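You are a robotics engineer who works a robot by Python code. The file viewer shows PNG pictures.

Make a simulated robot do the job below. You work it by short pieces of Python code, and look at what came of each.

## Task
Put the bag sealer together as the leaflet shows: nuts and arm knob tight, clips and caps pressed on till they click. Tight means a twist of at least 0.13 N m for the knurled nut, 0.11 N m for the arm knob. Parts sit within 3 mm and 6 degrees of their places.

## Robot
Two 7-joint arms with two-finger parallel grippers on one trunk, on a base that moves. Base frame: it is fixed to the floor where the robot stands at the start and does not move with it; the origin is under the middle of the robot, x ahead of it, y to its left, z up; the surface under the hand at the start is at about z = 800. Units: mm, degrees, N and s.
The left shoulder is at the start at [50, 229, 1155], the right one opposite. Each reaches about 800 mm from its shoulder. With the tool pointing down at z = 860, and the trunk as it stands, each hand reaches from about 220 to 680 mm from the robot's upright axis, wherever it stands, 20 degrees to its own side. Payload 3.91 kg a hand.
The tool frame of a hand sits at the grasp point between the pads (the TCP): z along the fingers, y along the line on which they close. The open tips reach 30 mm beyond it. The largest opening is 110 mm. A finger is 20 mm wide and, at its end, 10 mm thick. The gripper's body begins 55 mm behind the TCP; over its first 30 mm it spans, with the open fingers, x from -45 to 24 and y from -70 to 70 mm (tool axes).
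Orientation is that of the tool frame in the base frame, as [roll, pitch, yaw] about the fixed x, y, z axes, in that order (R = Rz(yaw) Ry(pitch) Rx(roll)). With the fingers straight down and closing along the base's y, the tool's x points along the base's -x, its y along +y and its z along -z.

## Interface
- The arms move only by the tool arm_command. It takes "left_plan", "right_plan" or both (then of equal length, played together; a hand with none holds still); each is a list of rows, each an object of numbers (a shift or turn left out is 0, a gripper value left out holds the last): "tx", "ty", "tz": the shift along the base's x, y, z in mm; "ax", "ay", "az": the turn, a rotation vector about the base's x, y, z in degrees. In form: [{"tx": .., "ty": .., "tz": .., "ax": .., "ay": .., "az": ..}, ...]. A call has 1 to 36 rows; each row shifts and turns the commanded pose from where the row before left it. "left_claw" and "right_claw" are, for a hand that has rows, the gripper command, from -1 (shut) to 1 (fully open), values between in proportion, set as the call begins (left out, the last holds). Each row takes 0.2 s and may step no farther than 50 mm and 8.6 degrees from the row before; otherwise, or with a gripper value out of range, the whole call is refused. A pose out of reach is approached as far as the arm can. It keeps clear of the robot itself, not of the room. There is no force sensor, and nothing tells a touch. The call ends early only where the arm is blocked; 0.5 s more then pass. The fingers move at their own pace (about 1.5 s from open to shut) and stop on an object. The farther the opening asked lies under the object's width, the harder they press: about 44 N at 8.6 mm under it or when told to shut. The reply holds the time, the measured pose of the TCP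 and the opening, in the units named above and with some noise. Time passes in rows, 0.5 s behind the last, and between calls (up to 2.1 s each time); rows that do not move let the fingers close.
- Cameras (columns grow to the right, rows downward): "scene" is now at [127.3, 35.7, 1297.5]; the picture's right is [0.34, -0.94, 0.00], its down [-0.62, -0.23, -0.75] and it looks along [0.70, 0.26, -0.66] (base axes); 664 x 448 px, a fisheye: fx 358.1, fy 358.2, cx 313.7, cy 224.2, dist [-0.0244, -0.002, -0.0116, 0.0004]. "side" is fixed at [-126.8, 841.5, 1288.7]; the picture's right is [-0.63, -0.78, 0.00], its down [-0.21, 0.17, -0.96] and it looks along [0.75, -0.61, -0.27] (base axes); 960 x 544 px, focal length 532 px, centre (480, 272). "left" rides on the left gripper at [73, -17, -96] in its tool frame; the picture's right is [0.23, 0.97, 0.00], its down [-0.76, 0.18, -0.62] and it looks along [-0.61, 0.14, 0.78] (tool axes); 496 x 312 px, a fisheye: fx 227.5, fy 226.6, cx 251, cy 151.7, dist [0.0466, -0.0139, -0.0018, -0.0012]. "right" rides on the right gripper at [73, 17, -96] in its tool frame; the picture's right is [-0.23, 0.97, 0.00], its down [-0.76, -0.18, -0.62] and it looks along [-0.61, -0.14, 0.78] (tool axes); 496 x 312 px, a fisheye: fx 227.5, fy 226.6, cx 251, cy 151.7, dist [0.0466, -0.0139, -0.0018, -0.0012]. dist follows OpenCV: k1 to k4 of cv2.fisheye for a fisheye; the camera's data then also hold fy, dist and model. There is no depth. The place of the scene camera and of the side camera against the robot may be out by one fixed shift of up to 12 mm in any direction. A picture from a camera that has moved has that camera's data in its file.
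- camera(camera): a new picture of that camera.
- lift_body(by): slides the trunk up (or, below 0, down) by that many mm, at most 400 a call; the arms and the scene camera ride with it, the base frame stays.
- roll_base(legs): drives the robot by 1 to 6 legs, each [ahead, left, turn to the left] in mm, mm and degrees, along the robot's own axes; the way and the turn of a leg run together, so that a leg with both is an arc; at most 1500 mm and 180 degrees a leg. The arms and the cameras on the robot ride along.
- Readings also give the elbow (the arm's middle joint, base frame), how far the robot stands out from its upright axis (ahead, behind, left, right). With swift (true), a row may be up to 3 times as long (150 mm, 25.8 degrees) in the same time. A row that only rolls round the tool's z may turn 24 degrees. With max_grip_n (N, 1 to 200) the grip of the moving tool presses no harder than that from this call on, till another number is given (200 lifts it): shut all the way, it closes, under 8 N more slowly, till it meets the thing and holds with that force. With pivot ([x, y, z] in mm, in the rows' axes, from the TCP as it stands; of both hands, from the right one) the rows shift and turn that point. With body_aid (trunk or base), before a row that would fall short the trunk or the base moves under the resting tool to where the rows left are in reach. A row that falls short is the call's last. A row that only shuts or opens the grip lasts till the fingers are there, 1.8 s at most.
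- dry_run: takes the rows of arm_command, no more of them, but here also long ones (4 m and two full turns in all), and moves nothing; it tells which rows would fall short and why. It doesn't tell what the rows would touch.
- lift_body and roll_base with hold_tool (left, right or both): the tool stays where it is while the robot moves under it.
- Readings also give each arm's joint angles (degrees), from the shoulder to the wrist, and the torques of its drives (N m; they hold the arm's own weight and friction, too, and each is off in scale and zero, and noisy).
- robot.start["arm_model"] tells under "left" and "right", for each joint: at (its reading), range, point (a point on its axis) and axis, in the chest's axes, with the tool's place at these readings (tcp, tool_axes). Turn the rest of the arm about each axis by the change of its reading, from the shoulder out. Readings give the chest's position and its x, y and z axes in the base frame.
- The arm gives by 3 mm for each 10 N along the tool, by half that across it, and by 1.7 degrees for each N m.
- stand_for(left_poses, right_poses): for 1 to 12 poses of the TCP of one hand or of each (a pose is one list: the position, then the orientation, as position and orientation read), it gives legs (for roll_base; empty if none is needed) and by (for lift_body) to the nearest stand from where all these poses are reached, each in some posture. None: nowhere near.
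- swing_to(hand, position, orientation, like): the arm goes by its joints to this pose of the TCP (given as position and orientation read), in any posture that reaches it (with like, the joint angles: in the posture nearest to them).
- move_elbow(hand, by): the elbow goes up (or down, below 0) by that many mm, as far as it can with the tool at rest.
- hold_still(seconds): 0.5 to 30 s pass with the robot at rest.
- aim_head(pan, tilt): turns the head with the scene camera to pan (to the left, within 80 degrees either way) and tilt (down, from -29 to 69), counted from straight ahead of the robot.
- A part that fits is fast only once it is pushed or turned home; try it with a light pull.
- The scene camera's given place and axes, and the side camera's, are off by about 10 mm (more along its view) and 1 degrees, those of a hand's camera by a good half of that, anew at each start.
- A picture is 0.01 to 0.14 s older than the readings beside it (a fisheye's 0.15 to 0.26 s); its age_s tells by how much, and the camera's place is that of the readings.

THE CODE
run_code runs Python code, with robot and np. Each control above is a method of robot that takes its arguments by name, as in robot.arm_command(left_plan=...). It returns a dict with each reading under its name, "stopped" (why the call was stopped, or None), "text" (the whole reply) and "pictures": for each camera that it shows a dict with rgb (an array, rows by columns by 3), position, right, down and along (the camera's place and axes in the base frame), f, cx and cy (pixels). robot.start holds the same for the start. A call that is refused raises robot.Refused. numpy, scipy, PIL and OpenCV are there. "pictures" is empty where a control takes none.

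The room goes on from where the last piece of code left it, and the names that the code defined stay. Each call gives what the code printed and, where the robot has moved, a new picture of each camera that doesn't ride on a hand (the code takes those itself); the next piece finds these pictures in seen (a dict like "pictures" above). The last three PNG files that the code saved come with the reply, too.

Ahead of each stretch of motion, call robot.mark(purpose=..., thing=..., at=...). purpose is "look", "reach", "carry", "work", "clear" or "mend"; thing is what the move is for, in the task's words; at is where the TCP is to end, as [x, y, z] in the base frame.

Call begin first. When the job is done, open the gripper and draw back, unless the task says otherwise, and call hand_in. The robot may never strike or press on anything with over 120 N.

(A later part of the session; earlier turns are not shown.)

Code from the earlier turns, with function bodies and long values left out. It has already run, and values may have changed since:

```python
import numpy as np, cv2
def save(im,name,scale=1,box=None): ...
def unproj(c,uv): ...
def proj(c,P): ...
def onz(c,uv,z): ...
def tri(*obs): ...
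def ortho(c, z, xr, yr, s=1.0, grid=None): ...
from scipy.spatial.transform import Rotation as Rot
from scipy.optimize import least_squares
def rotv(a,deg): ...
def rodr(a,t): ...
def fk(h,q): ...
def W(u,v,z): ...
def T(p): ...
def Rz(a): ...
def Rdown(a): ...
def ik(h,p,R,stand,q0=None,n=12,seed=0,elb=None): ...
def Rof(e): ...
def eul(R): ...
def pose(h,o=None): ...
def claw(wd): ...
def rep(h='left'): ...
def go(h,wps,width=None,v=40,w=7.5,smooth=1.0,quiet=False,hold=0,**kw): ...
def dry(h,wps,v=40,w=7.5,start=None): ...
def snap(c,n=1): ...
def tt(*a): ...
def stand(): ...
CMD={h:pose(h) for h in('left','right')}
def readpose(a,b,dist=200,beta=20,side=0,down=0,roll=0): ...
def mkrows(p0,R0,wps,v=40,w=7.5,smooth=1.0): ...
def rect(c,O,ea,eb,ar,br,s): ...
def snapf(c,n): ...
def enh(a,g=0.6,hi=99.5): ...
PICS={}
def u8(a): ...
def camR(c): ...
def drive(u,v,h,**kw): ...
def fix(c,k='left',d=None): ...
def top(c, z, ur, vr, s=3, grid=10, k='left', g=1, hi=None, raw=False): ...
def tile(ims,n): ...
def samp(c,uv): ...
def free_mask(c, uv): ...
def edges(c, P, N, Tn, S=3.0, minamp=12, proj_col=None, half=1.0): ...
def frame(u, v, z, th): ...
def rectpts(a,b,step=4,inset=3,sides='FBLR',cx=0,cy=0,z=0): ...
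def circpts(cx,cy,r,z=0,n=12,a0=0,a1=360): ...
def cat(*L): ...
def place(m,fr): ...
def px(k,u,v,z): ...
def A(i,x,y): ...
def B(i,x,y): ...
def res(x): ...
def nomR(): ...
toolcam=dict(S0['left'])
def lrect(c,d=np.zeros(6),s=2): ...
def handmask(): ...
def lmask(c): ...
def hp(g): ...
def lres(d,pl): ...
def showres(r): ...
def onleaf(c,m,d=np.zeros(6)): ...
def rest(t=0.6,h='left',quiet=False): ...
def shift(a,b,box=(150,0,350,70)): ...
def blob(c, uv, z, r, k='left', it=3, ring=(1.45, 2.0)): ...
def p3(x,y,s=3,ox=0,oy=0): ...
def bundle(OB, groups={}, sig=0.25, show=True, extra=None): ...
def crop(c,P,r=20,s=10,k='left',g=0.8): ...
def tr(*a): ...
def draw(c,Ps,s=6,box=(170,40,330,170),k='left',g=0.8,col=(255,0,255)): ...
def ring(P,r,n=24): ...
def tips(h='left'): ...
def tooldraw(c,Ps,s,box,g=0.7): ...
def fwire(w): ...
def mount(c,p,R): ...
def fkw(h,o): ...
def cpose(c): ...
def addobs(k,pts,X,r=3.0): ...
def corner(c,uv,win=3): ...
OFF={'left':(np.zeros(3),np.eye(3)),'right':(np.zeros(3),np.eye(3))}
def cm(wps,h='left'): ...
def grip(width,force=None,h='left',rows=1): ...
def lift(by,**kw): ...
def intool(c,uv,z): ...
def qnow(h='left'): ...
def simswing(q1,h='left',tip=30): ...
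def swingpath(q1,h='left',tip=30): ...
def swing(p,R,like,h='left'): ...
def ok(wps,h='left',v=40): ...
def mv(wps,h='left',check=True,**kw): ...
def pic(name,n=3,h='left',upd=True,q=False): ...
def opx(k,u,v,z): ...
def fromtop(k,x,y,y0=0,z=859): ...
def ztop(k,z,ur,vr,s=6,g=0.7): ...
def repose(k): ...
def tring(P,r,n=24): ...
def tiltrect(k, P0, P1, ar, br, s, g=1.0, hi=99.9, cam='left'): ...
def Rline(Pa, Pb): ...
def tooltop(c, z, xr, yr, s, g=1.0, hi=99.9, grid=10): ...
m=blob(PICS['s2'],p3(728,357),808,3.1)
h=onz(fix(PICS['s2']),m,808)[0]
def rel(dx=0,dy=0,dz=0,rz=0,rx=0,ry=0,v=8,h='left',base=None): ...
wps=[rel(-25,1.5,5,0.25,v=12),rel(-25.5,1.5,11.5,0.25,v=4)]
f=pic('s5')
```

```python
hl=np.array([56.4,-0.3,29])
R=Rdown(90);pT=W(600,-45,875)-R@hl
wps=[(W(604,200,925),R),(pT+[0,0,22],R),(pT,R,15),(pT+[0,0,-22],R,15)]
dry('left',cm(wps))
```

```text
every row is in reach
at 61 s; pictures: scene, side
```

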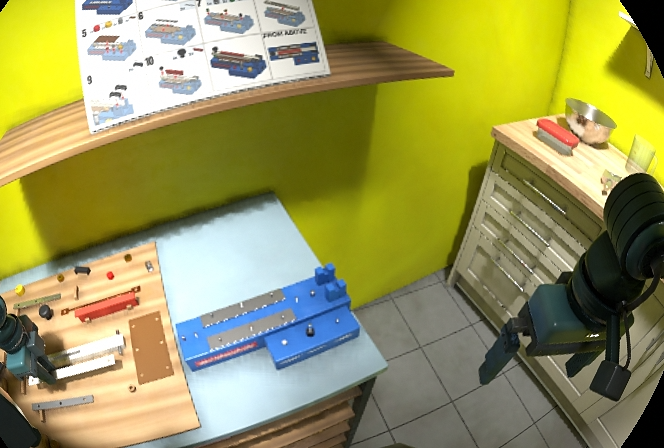

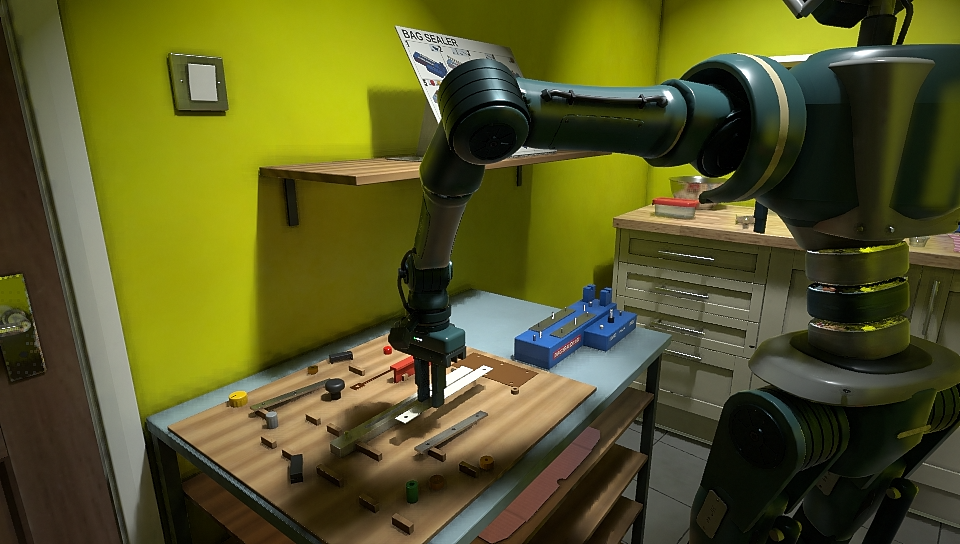

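```python
pT=W(600,-45,888)-R@hl
mv([(W(604,230,925),R),(pT+W(0,40,12),R),(pT,R,15)],hold=3,v=45)
f=pic('s6')
zt=T(cpose(f)[0])[2]
save(tile([tooltop(f,29,(-70,75),(-45,45),5.4),tooltop(f,zt-853,(-130,75),(-55,55),3.8)],2),'a.png')
save(u8(f['rgb']),'b.png',3,(0,0,496,220))
sc_=snap('scene',2);sd_=snap('side',2)
save(tile([cv2.resize(sc_['rgb'][270:380,170:370],None,fx=4,fy=4,interpolation=cv2.INTER_CUBIC),cv2.resize(sd_['rgb'][270:380,490:650],None,fx=4,fy=4,interpolation=cv2.INTER_CUBIC)],2),'c.png')
```

```text
t=63.8 uvz=[ 601.  -100.3  915.6] err=[ 0.7 -0.2 -1.7] rerr=[-0.16, 0.16, 0.01] yaw=90.00 w=20.2 q=[49.7, 44.5, -65.0, 97.5, 62.0, -88.5, -10.0] elb=[ 531.6  191.5 1125.4] tq=[11.7, 4.36, 4.94, 3.25, 0.07, -0.01, -0.04] stop=None
[s6] uvz=[601.04, -101.13, 916.09] yaw=89.97 lean(u,v)=[-0.1, 0.08] off=[ 0.8 -1.1 -1.3] cam-read=[-0.2 -0.7  0.8]
at 64 s; pictures: scene, side, a.png, b.png, c.png
```

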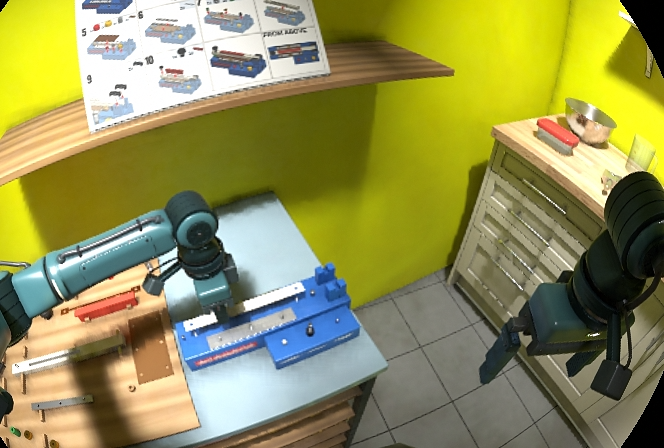

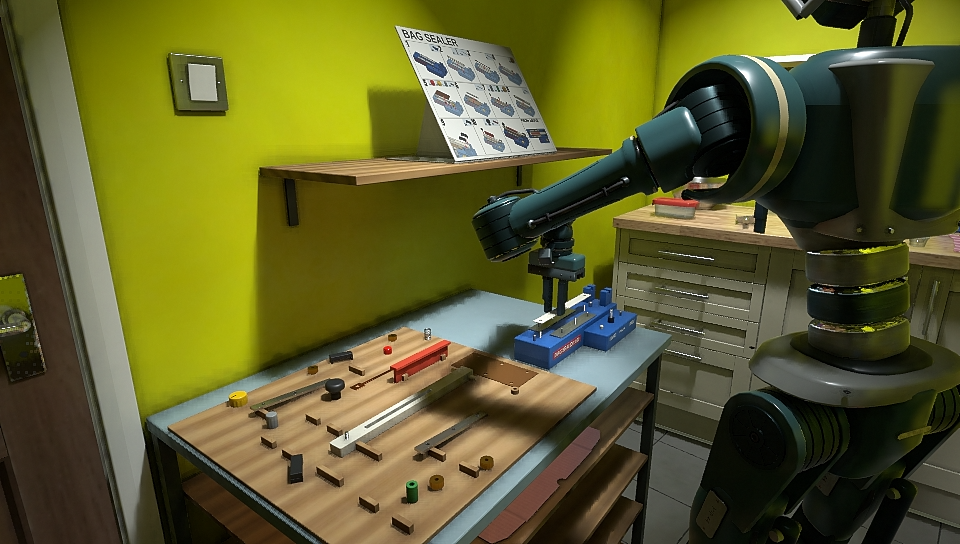

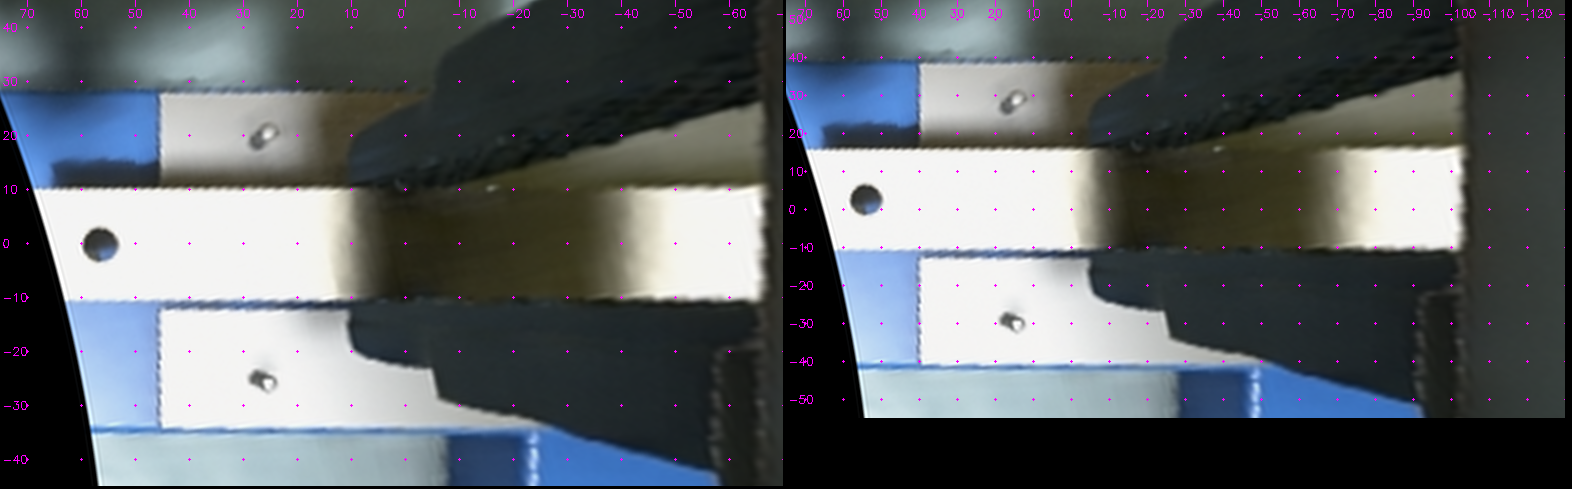

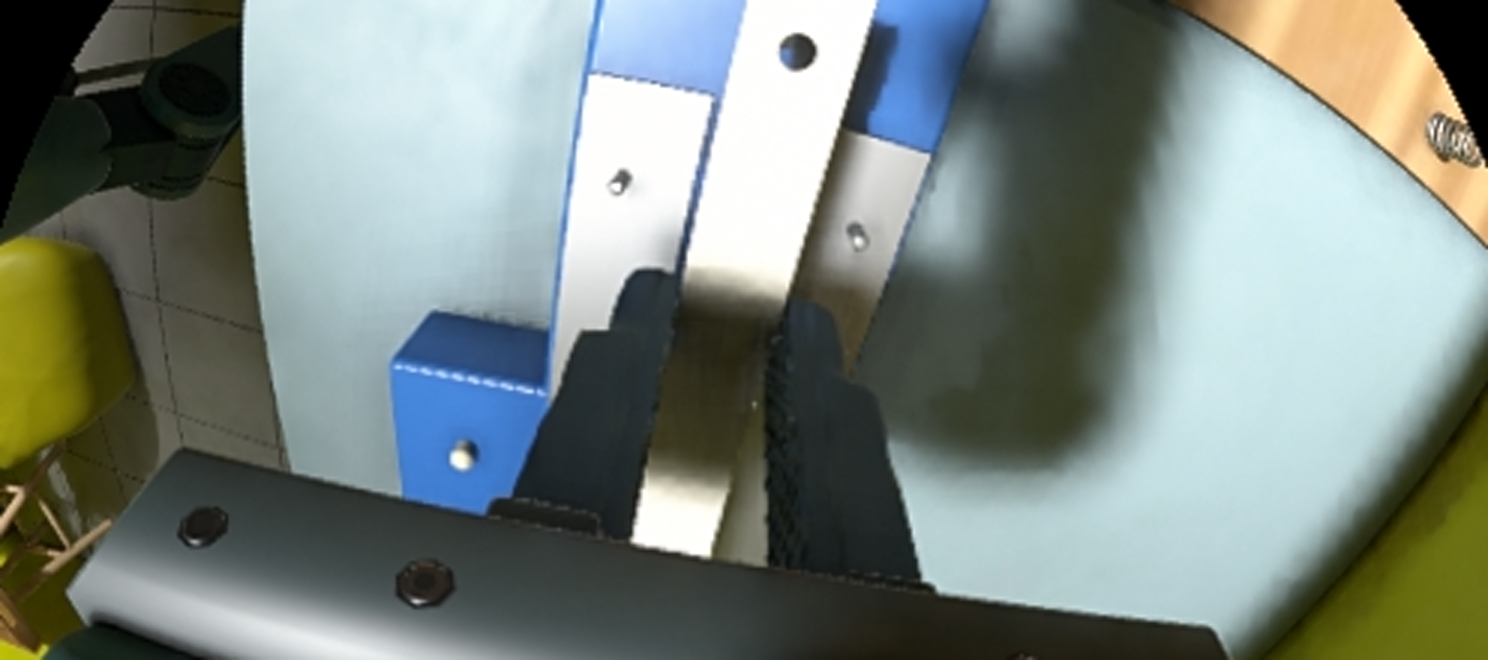

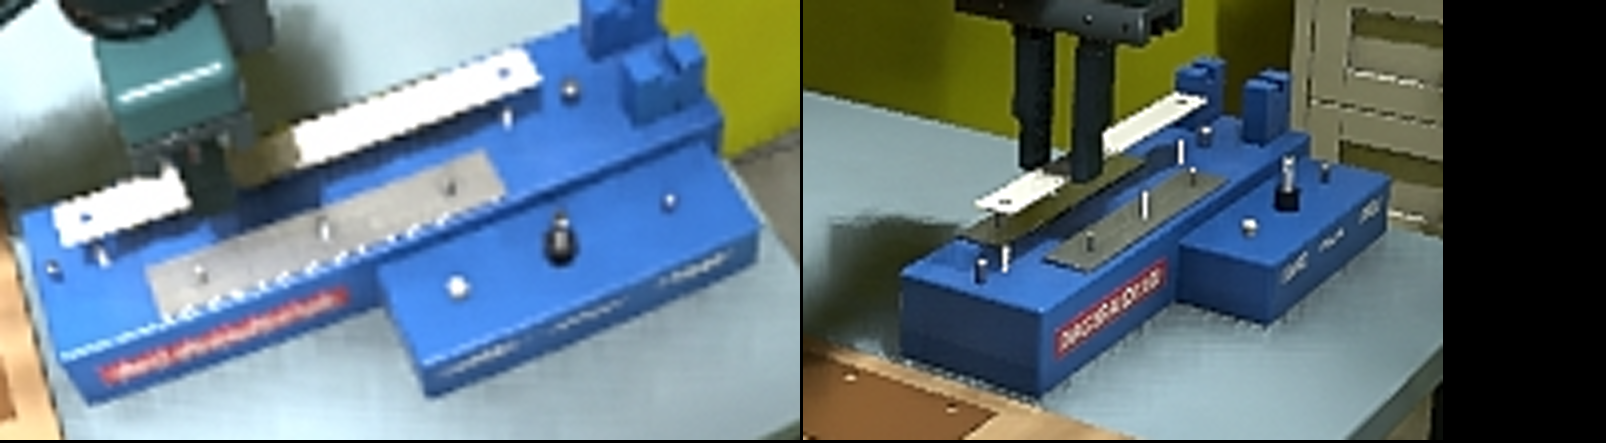

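```python
def tcam(c):
    c2=fix(toolcam);c2['rgb']=c['rgb'];return c2
def occl(c2,P,w):
    # True where the ray to P (tool frame) is free of fingers and gripper body
    o=c2['position'];free=np.ones(len(P),bool)
    for z in np.arange(-55,31,1.5):
        Q=o+(P-o)*((z-o[2])/(P[:,2]-o[2]))[:,None];th=11.5 if z>12 else 19
        free&=~((np.abs(Q[:,0])<12.5)&(np.abs(Q[:,1])>w/2-1.0)&(np.abs(Q[:,1])<w/2+th)&(P[:,2]>z-3))
    uv=proj(c2,P);free&=uv[:,1]<143+(uv[:,0]-60)*0.17
    return free
def fit2d(c,model,x0,z,S=2.5,free=(),minamp=10,show=None,it=3,tilt=(0,0),prn=True,w=None):
    # model(params)->(P,N,T) local; x0=[x,y,yaw deg,*params]; plane z in the tool frame
    c2=tcam(c);x=np.array(x0,float);w=c['w'] if w is None else w
    def put(x):
        R=Rz(x[2]);P,N,Tn=model(*x[3:]);P=P@R.T+[x[0],x[1],z];P[:,2]+=P[:,0]*tilt[0]+P[:,1]*tilt[1];return P,N@R.T,Tn@R.T
    for k in range(it):
        P,N,Tn=put(x);M,n2,okk,off=edges(c2,P,N,Tn,S if k==0 else max(S/2,1.0),minamp);okk&=occl(c2,P,w)
        def res(y): return np.r_[((proj(c2,put(y)[0])-M)*n2).sum(1)[okk]/0.2,(y[:3]-x0[:3])/np.array([10,10,5]),(y[3:]-x0[3:])/1.5]
        s=least_squares(res,x,loss='cauchy');x=s.x
    sg=np.sqrt(np.diag(np.linalg.inv(s.jac.T@s.jac)))
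    if prn: print('fit',x.round(2).tolist(),'+-',sg.round(2).tolist(),'n',okk.sum(),'med px',round(np.median(np.abs(s.fun[:okk.sum()]))*.2,2))
    if show is not None: show.append(put(x)[0][okk])
    return x
def line(p0,p1,n,nrm):
    P=np.linspace(p0,p1,n);t=np.array(p1,float)-p0;t/=np.linalg.norm(t)
    return np.c_[P,np.zeros(n)],np.tile(np.r_[nrm,0.],(n,1)),np.tile(np.r_[t,0.],(n,1))
# base frame for yaw 90: x=+v, y=+u, origin at the plates' centre
def mplates(L,yi,yo):
    return cat(*[line((-L+3,s*y),(L-3,s*y),40,(0,s*d)) for s in(-1,1) for y,d in((yi,-1),(yo,1))],*[line((e*L,s*(yi+3)),(e*L,s*(yo-3)),8,(e,0)) for s in(-1,1) for e in(-1,1)])
def mstrip(hw,r):  # origin at the left hole
    return cat(*[line((-130,s*hw),(8,s*hw),50,(0,s)) for s in(-1,1)],circpts(0,0,r,n=16))
f=PICS['s6'];sh=[]
xb=fit2d(f,lambda yi,yo:mplates(83.5,yi,yo),[-43.4,-1.1,0,11.3,39.7],63,show=sh)
xs=fit2d(f,mstrip,[56.4,-0.3,0,10.3,3.25],29,show=sh,w=100)
save(tooldraw(f,np.vstack(sh),6,(150,0,340,190)),'a.png')
```

```text
fit [-43.72, -1.09, -0.07, 11.64, 39.6] +- [0.05, 0.07, 0.07, 0.07, 0.04] n 54 med px 0.07
fit [56.48, -0.24, -0.14, 10.37, 3.06] +- [0.06, 0.03, 0.04, 0.02, 0.04] n 96 med px 0.1
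at 64 s; pictures: a.png
```

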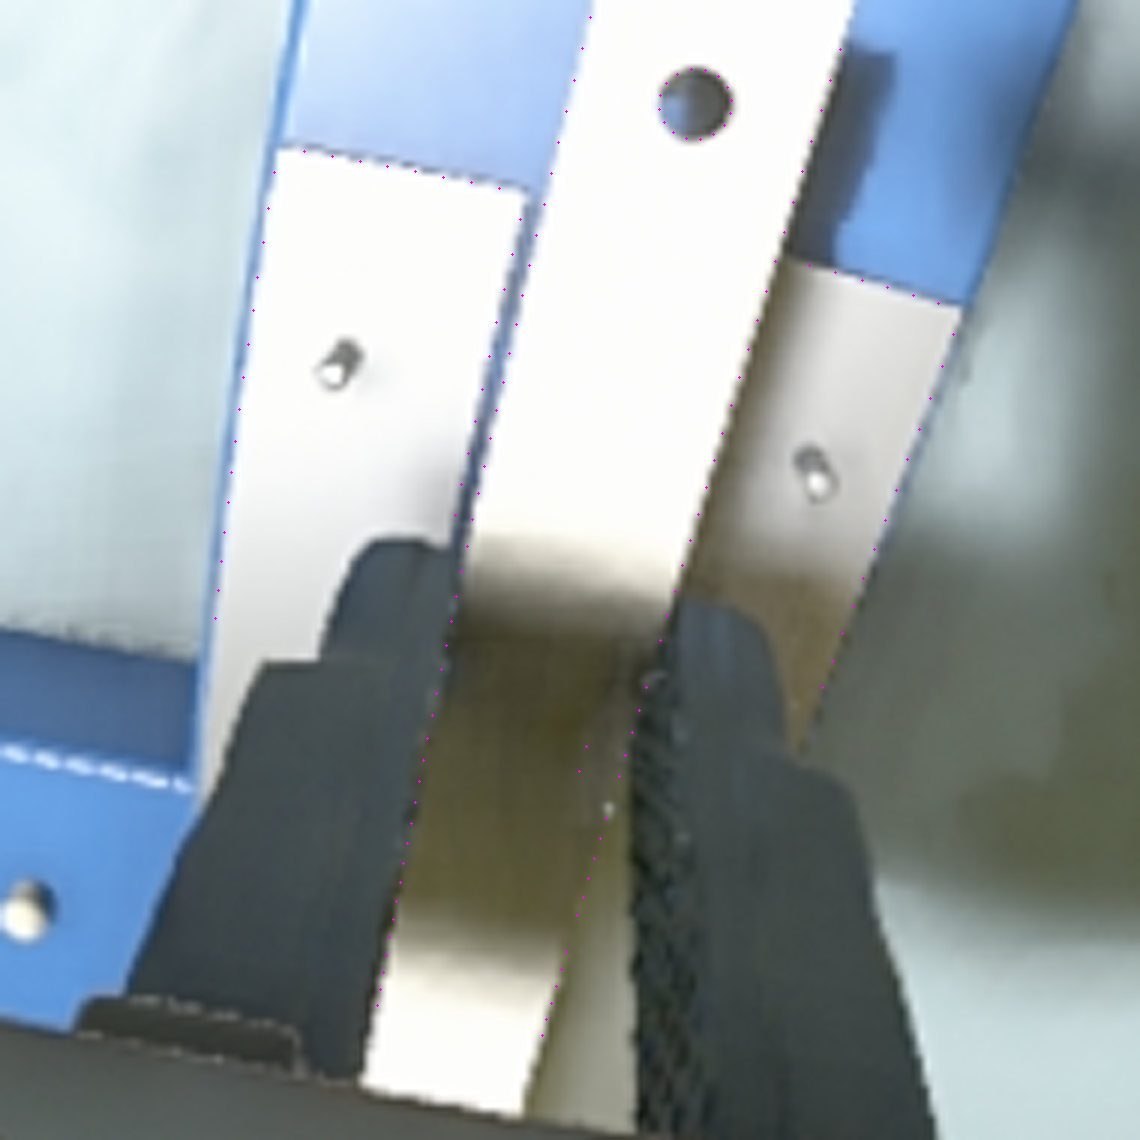

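```python
go('left',[rel(-0.4,-0.9,15,0.07,v=8)],hold=3)
f=pic('s7');sh=[];zt=T(cpose(f)[0])[2]
xb=fit2d(f,lambda yi,yo:mplates(83.5,yi,yo),[-43.4,0,0,11.6,39.6],zt-853,show=sh)
xs=fit2d(f,mstrip,[56.4,-0.3,0,10.3,3.1],29,show=sh,w=100)
sc_=snap('scene',2);sd_=snap('side',2)
def others():
    sc_=snap('scene',2);sd_=snap('side',2);uv=proj(sc_,W(590,-170,850))[0].astype(int)
    a=np.pad(sc_['rgb'],((100,100),(100,100),(0,0)))[uv[1]+45:uv[1]+155,uv[0]:uv[0]+200]
    return tile([cv2.resize(a,None,fx=4,fy=4,interpolation=cv2.INTER_CUBIC),cv2.resize(sd_['rgb'][270:380,490:650],None,fx=4,fy=4,interpolation=cv2.INTER_CUBIC)],2)
save(tooltop(f,29,(20,75),(-25,25),12),'a.png');save(others(),'b.png')
```

```text
t=65.1 uvz=[ 601.1 -101.5  902. ] err=[ 1.7 -1.2 -0.3] rerr=[-0.16, 0.16, 0.08] yaw=90.00 w=20.2 q=[48.6, 43.8, -65.6, 96.1, 60.9, -86.9, -10.4] elb=[ 533.5  190.1 1119.5] tq=[11.94, 3.9, 4.78, 3.29, 0.02, -0.03, -0.01] stop=None
[s7] uvz=[601.07, -102.39, 902.39] yaw=90.03 lean(u,v)=[0.05, 0.18] off=[ 1.7 -2.1  0.1] cam-read=[-0.4 -0.7  0.6]
fit [-43.43, -0.0, -0.08, 11.8, 39.77] +- [0.04, 0.08, 0.07, 0.06, 0.05] n 51 med px 0.08
fit [56.6, -0.23, -0.17, 10.32, 3.13] +- [0.07, 0.03, 0.04, 0.02, 0.05] n 94 med px 0.1
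at 65 s; pictures: scene, side, a.png, b.png
```

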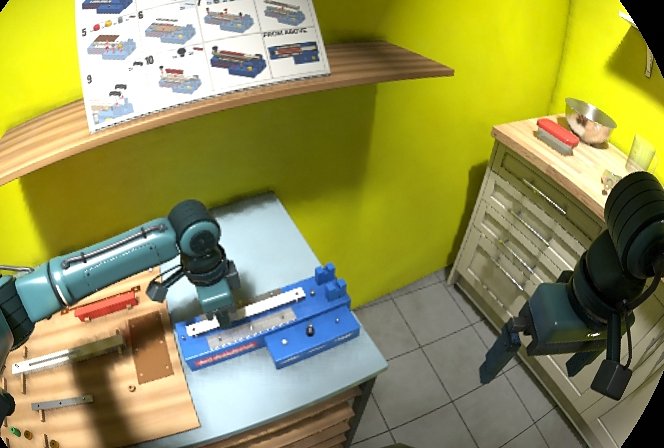

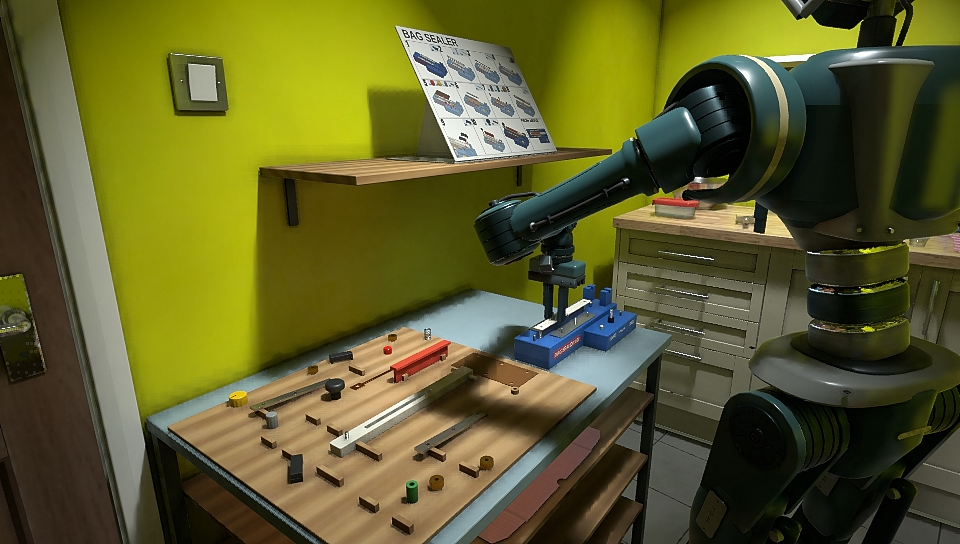

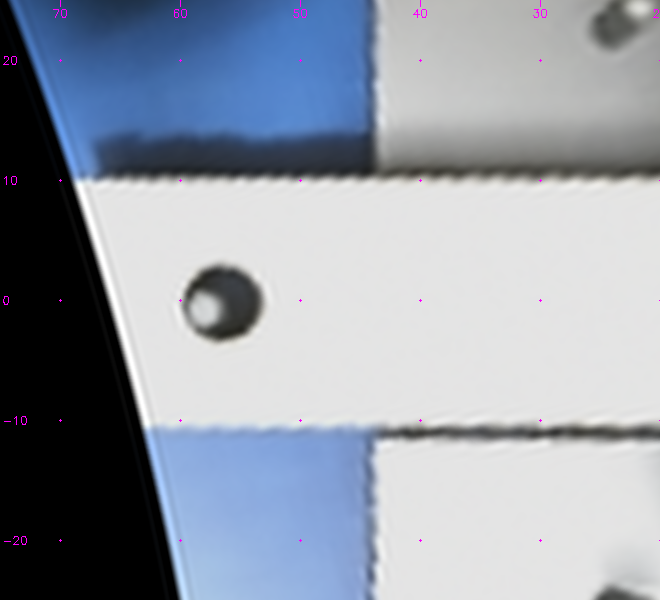

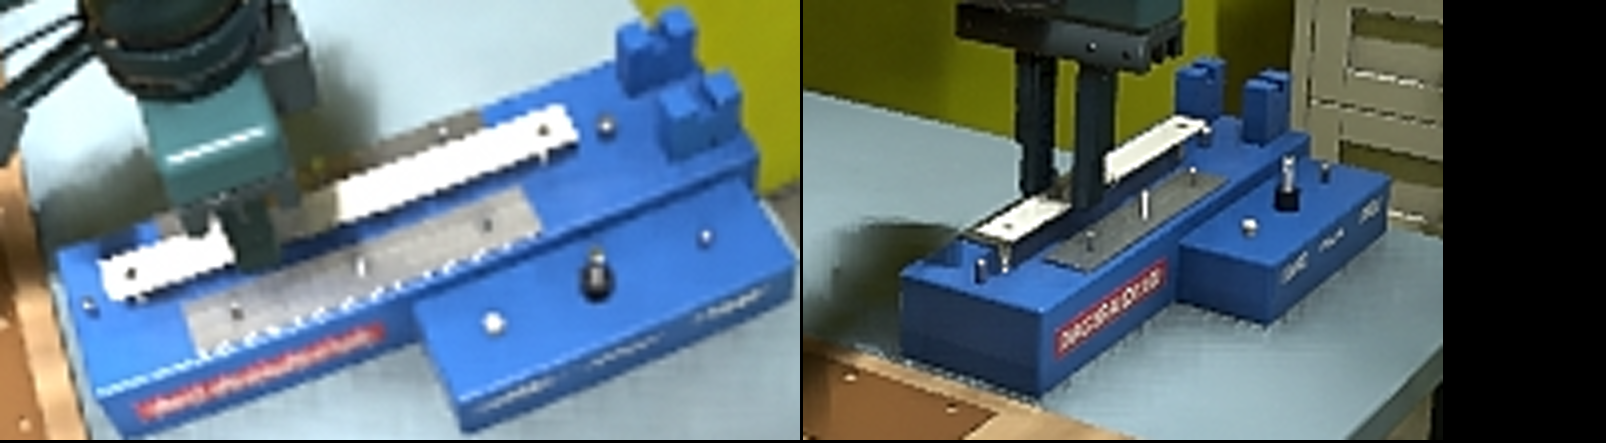

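```python
go('left',[rel(0.5,-0.1,2,v=3),rel(0.5,-0.1,16,v=3.5)],hold=2)
f=pic('s8',upd=False);zt=T(cpose(f)[0])[2]
xb=fit2d(f,lambda yi,yo:mplates(83.5,yi,yo),[-43.4,0,0,11.6,39.6],zt-853)
xs=fit2d(f,mstrip,[56.4,-0.3,0,10.3,3.1],29,w=100)
save(tooltop(f,29,(-70,75),(-45,45),7),'a.png');save(others(),'b.png')
```

```text
t=66.8 uvz=[ 599.  -100.5  886.2] err=[-0.4 -0.8 -0.1] rerr=[-0.16, 0.16, -0.02] yaw=89.90 w=20.2 q=[47.3, 43.2, -66.2, 94.6, 59.6, -85.0, -10.9] elb=[ 525.4  187.5 1113.1] tq=[11.41, 3.9, 4.71, 3.47, 0.02, 0.0, 0.02] stop=None
[s8] uvz=[599.32, -101.23, 886.04] yaw=90.00 lean(u,v)=[0.02, 0.1] off=[-0.  -1.5 -0.3] cam-read=[ 0.4 -0.5 -0.5]
fit [-43.79, 0.34, -0.03, 10.47, 39.18] +- [0.04, 0.07, 0.06, 0.04, 0.06] n 60 med px 0.1
fit [56.48, -0.05, -0.01, 10.15, 3.31] +- [0.05, 0.04, 0.04, 0.02, 0.04] n 95 med px 0.11
at 67 s; pictures: scene, side, a.png, b.png
```

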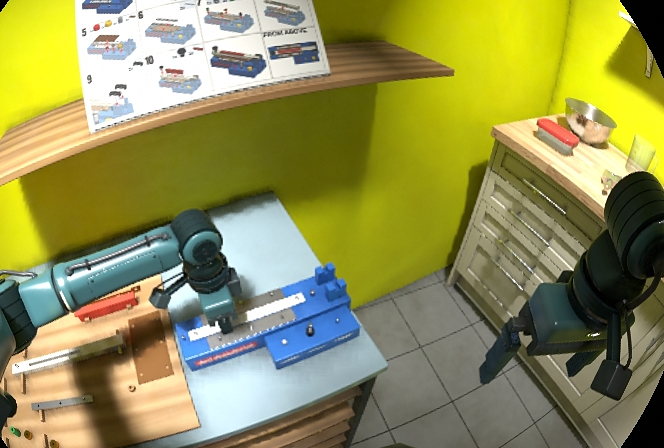

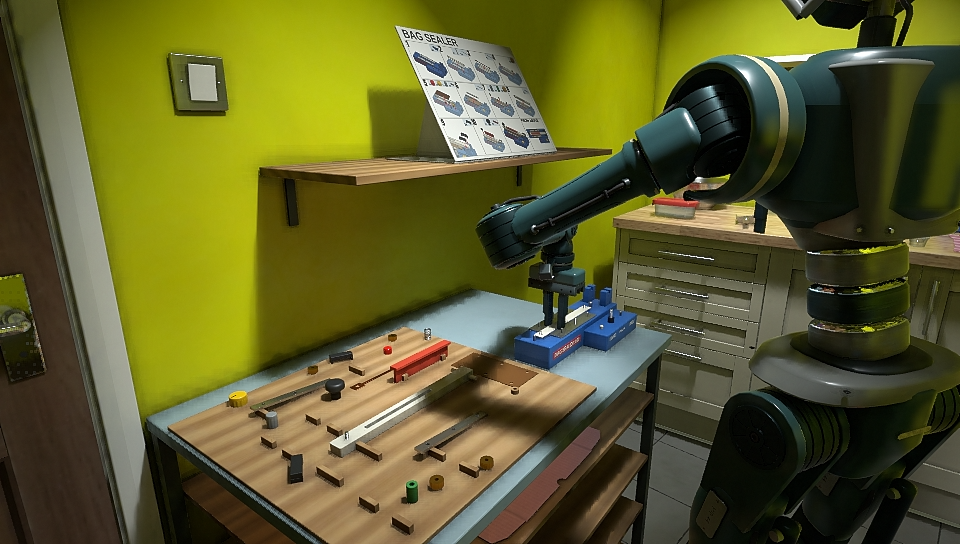

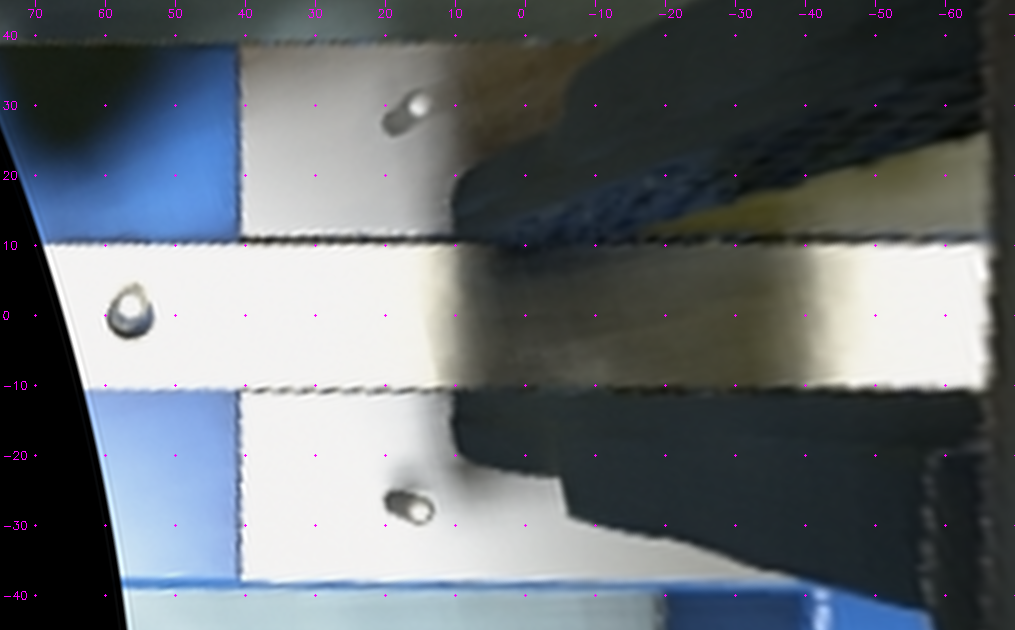

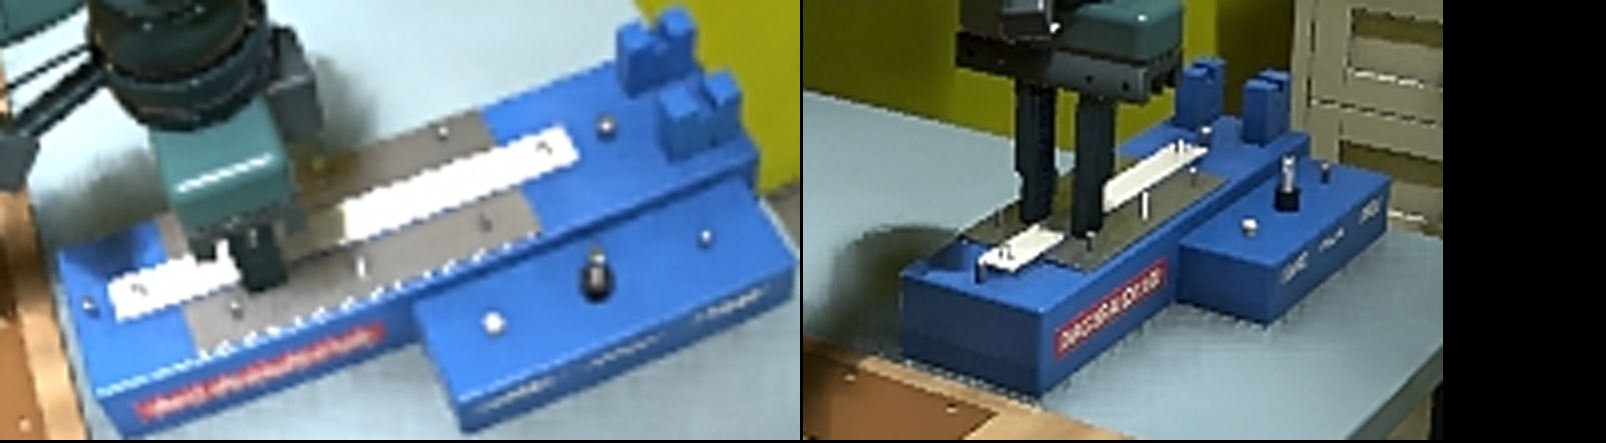

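```python
robot.mark(purpose="clear",thing="white strip",at=W(600,-101,935).tolist())
go('left',[rel(dz=0.8)],width=27,hold=2)
go('left',[rel(dz=-25,v=15),rel(10,10,-50,v=25)],width=30,hold=2)
f=pic('s9');save(u8(f['rgb']),'a.png',3,(0,0,496,220))
robot.mark(purpose="reach",thing="heating wire",at=W(803,245,839).tolist())
lift(-130,hold_tool='left')
OFF['left']=(W(0,-1,0),np.eye(3))
wps=[(W(690,100,920),Rdown(90)),(W(797,235,900),Rdown(90))]
dry('left',cm(wps)+[(W(803,245,838),Rdown(90))])
```

```text
t=67.8 uvz=[ 598.6 -101.7  885.3] err=[-0.7 -1.9 -0.2] rerr=[-0.25, 0.16, -0.32] yaw=89.60 w=27.0 q=[47.3, 43.0, -66.3, 94.4, 59.6, -84.9, -11.1] elb=[ 527.2  187.4 1114. ] tq=[11.29, 4.39, 4.58, 3.25, 0.11, -0.03, -0.02] stop=None
t=69.1 uvz=[607.8 -89.9 937. ] err=[-1.4  0.2  1.4] rerr=[-0.25, 0.16, -0.32] yaw=89.60 w=30.1 q=[50.7, 46.6, -63.2, 99.1, 63.9, -90.5, -11.3] elb=[ 533.7  198.9 1132.2] tq=[11.88, 3.52, 4.69, 2.42, -0.05, -0.06, 0.02] stop=None
[s9] uvz=[608.51, -91.66, 937.11] yaw=89.75 lean(u,v)=[0.0, 0.06] off=[-0.7 -1.6  1.5] cam-read=[ 1.1 -2.6  0. ]
chest z 1139.6
t=71.5 uvz=[609.5 -91.1 935.8] err=[0. 0. 0.] rerr=[0.0, 0.0, 0.0] yaw=89.60 w=30.1 q=[63.4, 48.2, -57.8, 105.1, 75.7, -105.4, -7.4] elb=[ 554.4  194.  1050.2] tq=[12.53, 2.18, 5.09, 1.75, 0.06, -0.11, 0.02] stop=None
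every row is in reach
at 72 s; pictures: scene, side, a.png
```

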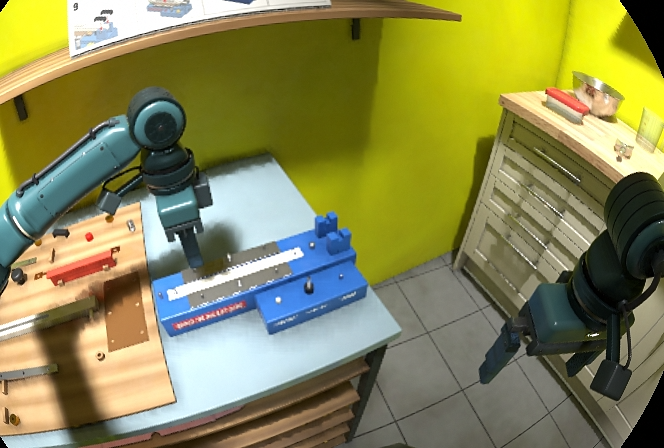

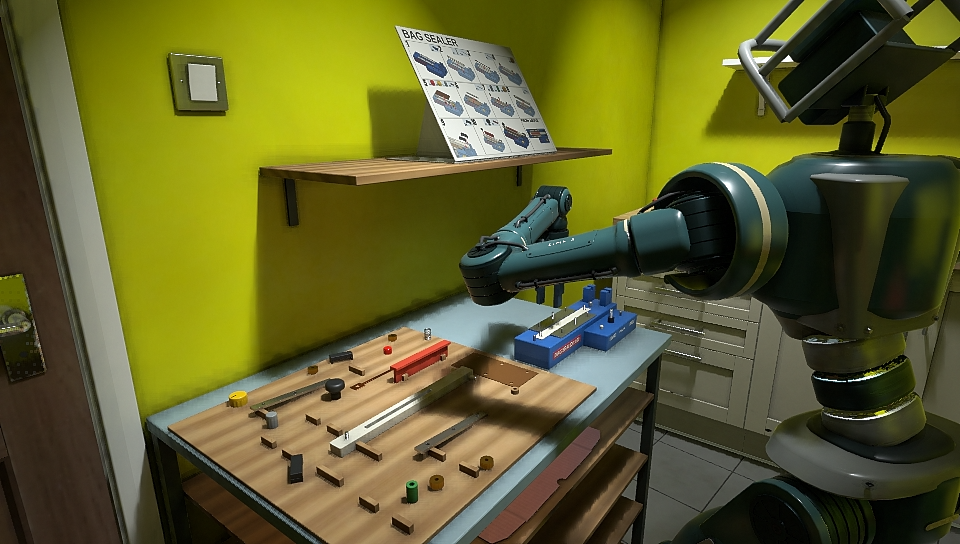

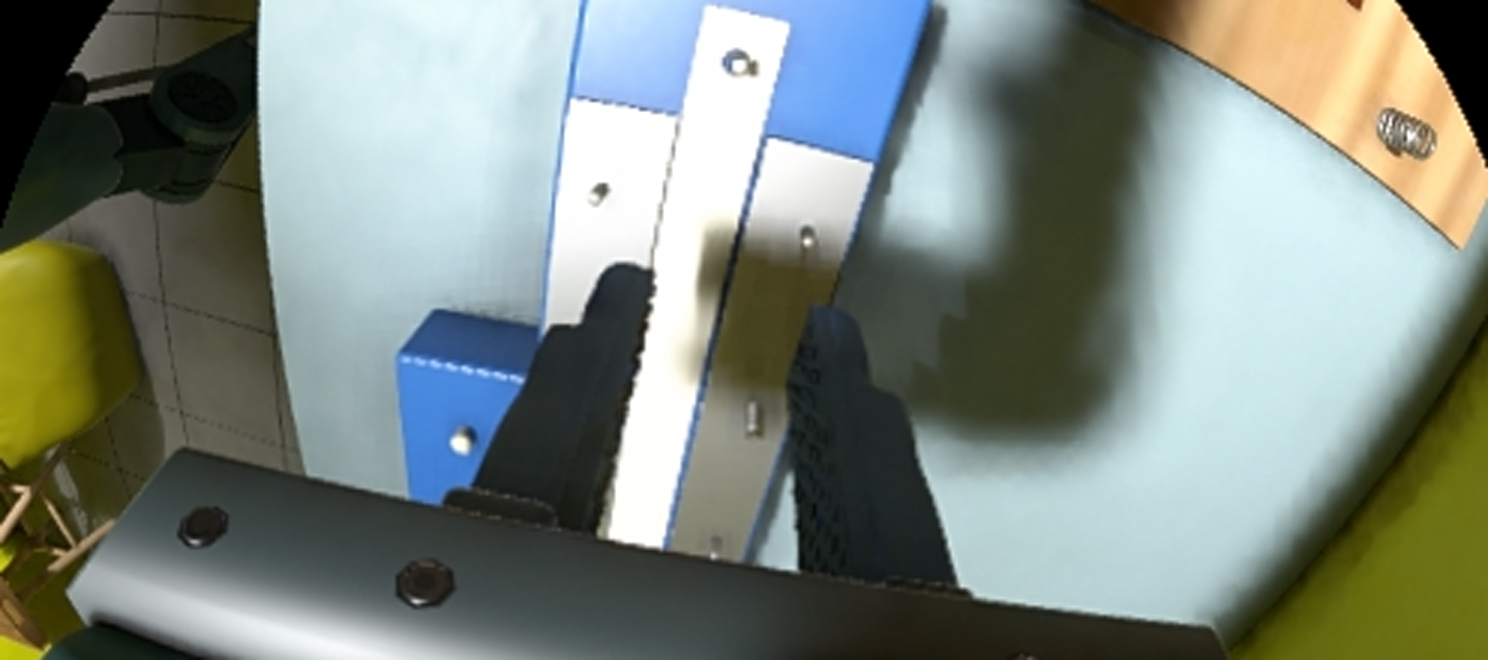

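```python
wps=[(W(680,90,910),Rdown(90)),(W(800,235,895),Rdown(90))]
mv(wps,hold=3,v=45)
f=pic('w1');save(u8(f['rgb']),'a.png',3,(0,0,496,220))
save(ztop('w1',807,(730,860),(50,310),5.5,0.8),'b.png')
```

```text
t=74.2 uvz=[800.5 235.8 896. ] err=[ 0.5 -0.2  1. ] rerr=[-0.0, 0.1, 0.2] yaw=90.20 w=30.1 q=[58.2, 72.1, -54.1, 59.7, 79.3, -89.9, -72.2] elb=[ 505.2  306.2 1088.9] tq=[9.45, 9.58, 4.51, 1.46, -0.04, 0.06, 0.03] stop=None
[w1] uvz=[800.65, 234.72, 896.32] yaw=90.18 lean(u,v)=[-0.12, 0.09] off=[ 0.7 -1.3  1.3] cam-read=[ 0.1 -1.3  0.4]
at 74 s; pictures: scene, side, a.png, b.png
```

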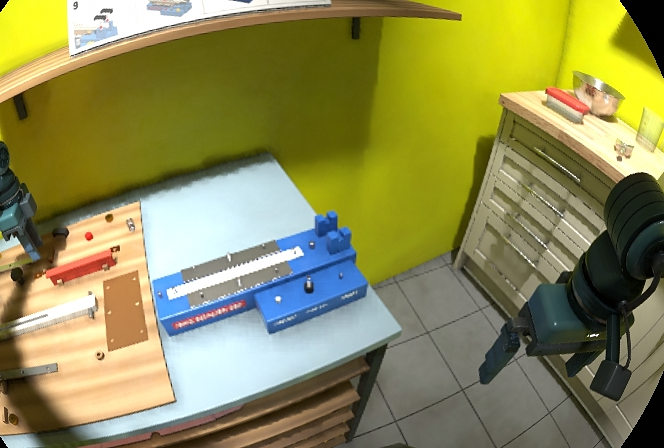

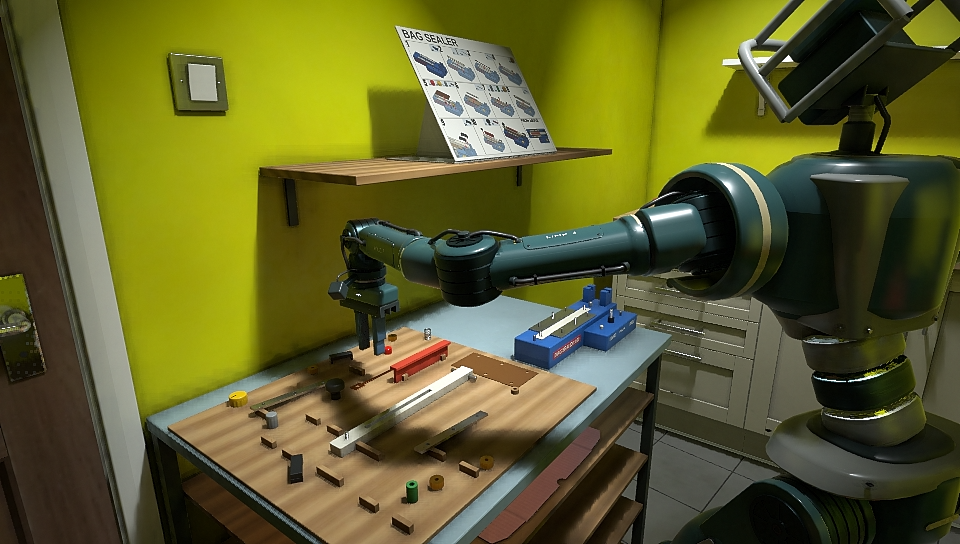

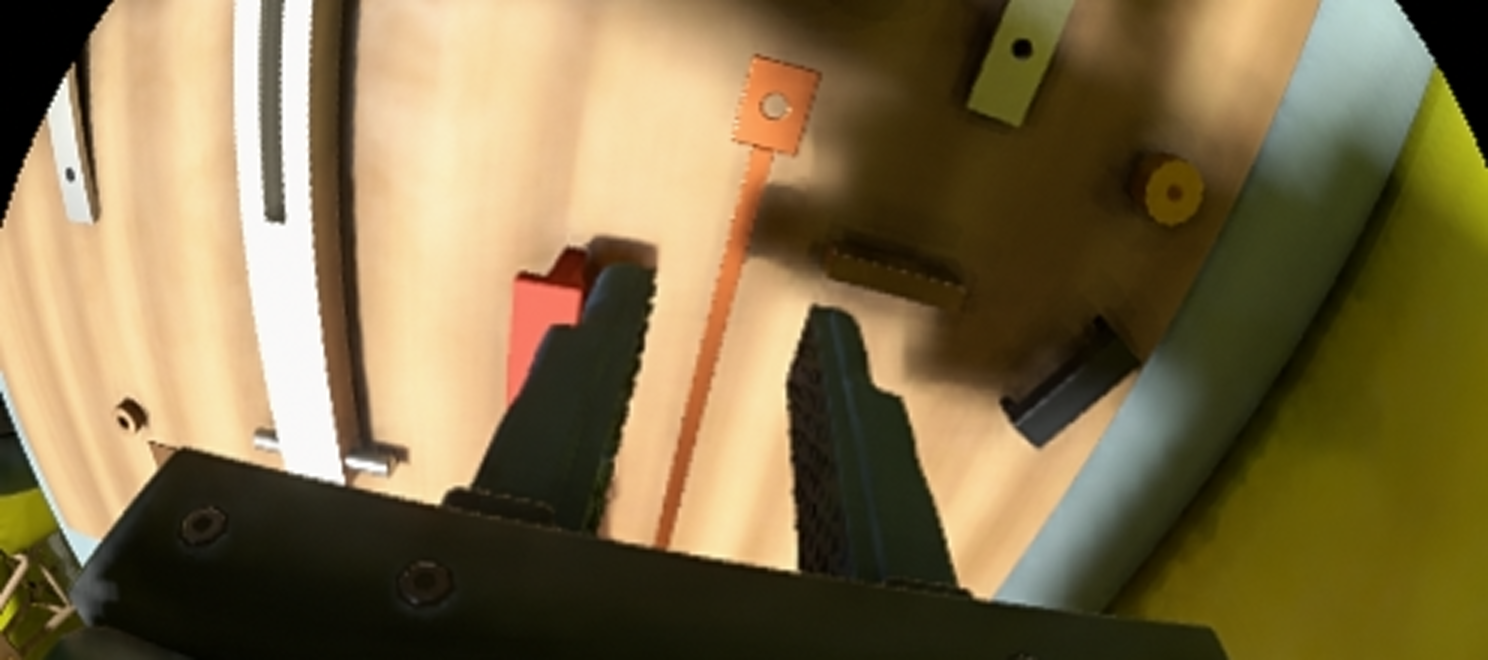

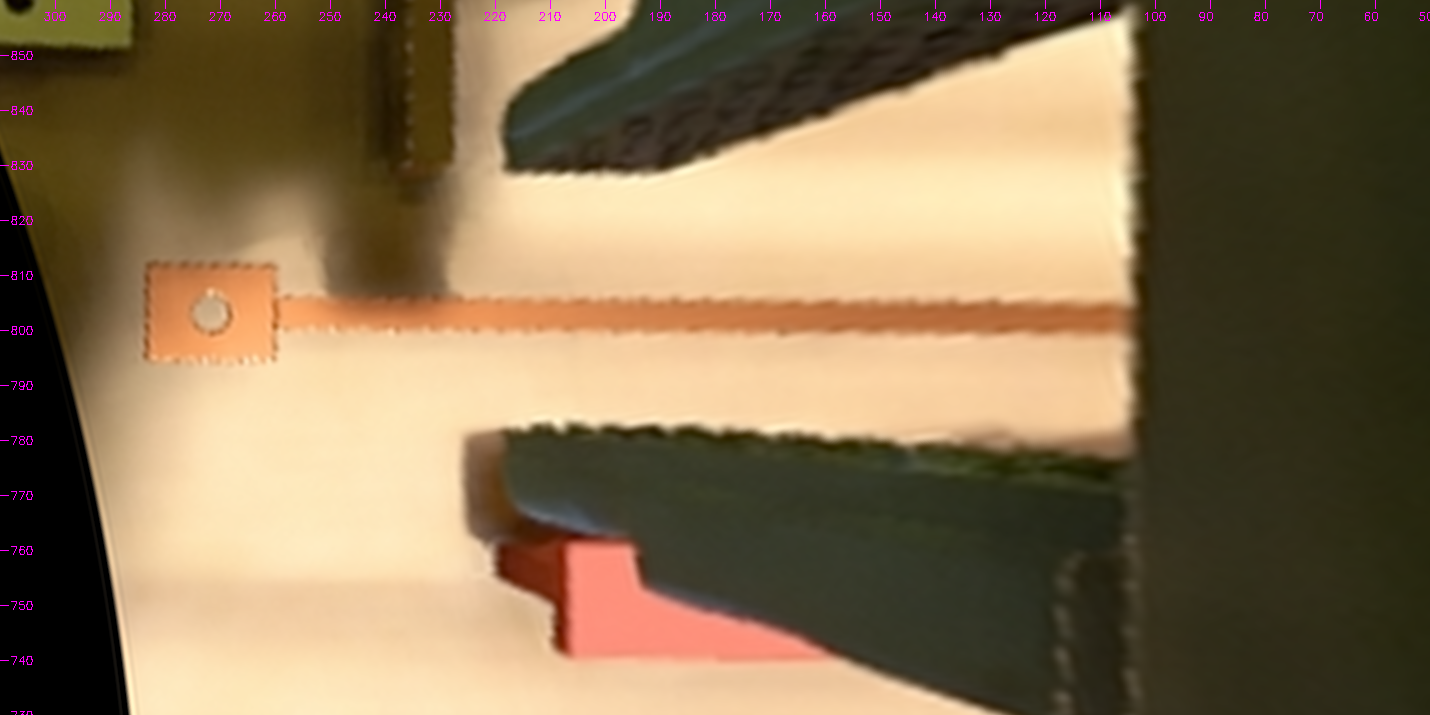

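```python
def mwire(hw,r,tw,tl):
    return cat(*[line((-170,s*hw),(-16,s*hw),60,(0,s)) for s in(-1,1)],circpts(0,0,r,n=16),*[line((-9,s*tw),(9,s*tw),8,(0,s)) for s in(-1,1)],line((tl,-6),(tl,6),6,(1,0)))
zt=T(cpose(f)[0])[2]
xw=fit2d(f,mwire,[36.8,2.6,0.3,3,3.2,9,12],zt-807,S=2)
dx=xw[0]-56;dy=xw[1]-56*np.sin(np.radians(xw[2]))
go('left',[rel(dx,dy,zt-850,xw[2],v=18),rel(dx,dy,zt-843,xw[2],v=6)],width=15,hold=3)
f=pic('w2');zt=T(cpose(f)[0])[2]
xw=fit2d(f,mwire,[56,0,0,3,3.2,9,12],zt-807,S=2)
save(tooltop(f,zt-807,(-70,75),(-35,35),9),'a.png')
```

```text
fit [36.91, 2.85, 0.53, 2.96, 2.77, 9.3, 10.89] +- [0.07, 0.05, 0.03, 0.03, 0.05, 0.07, 0.1] n 132 med px 0.1
t=75.9 uvz=[802.9 217.6 842.1] err=[0.6 0.7 0.4] rerr=[0.1, 0.1, 0.33] yaw=89.80 w=15.5 q=[53.6, 67.5, -55.0, 56.4, 78.6, -83.6, -71.9] elb=[ 515.   292.8 1071.4] tq=[10.45, 11.25, 4.27, 1.5, 0.01, -0.09, -0.01] stop=None
[w2] uvz=[803.3, 216.61, 842.46] yaw=89.77 lean(u,v)=[-0.08, 0.05] off=[ 1.  -0.3  0.8] cam-read=[ 0.5 -1.   0.5]
fit [55.25, -0.85, 0.1, 3.07, 3.46, 8.91, 12.0] +- [0.04, 0.03, 0.04, 0.05, 0.03, 0.04, 1.5] n 78 med px 0.15
at 76 s; pictures: scene, side, a.png
```

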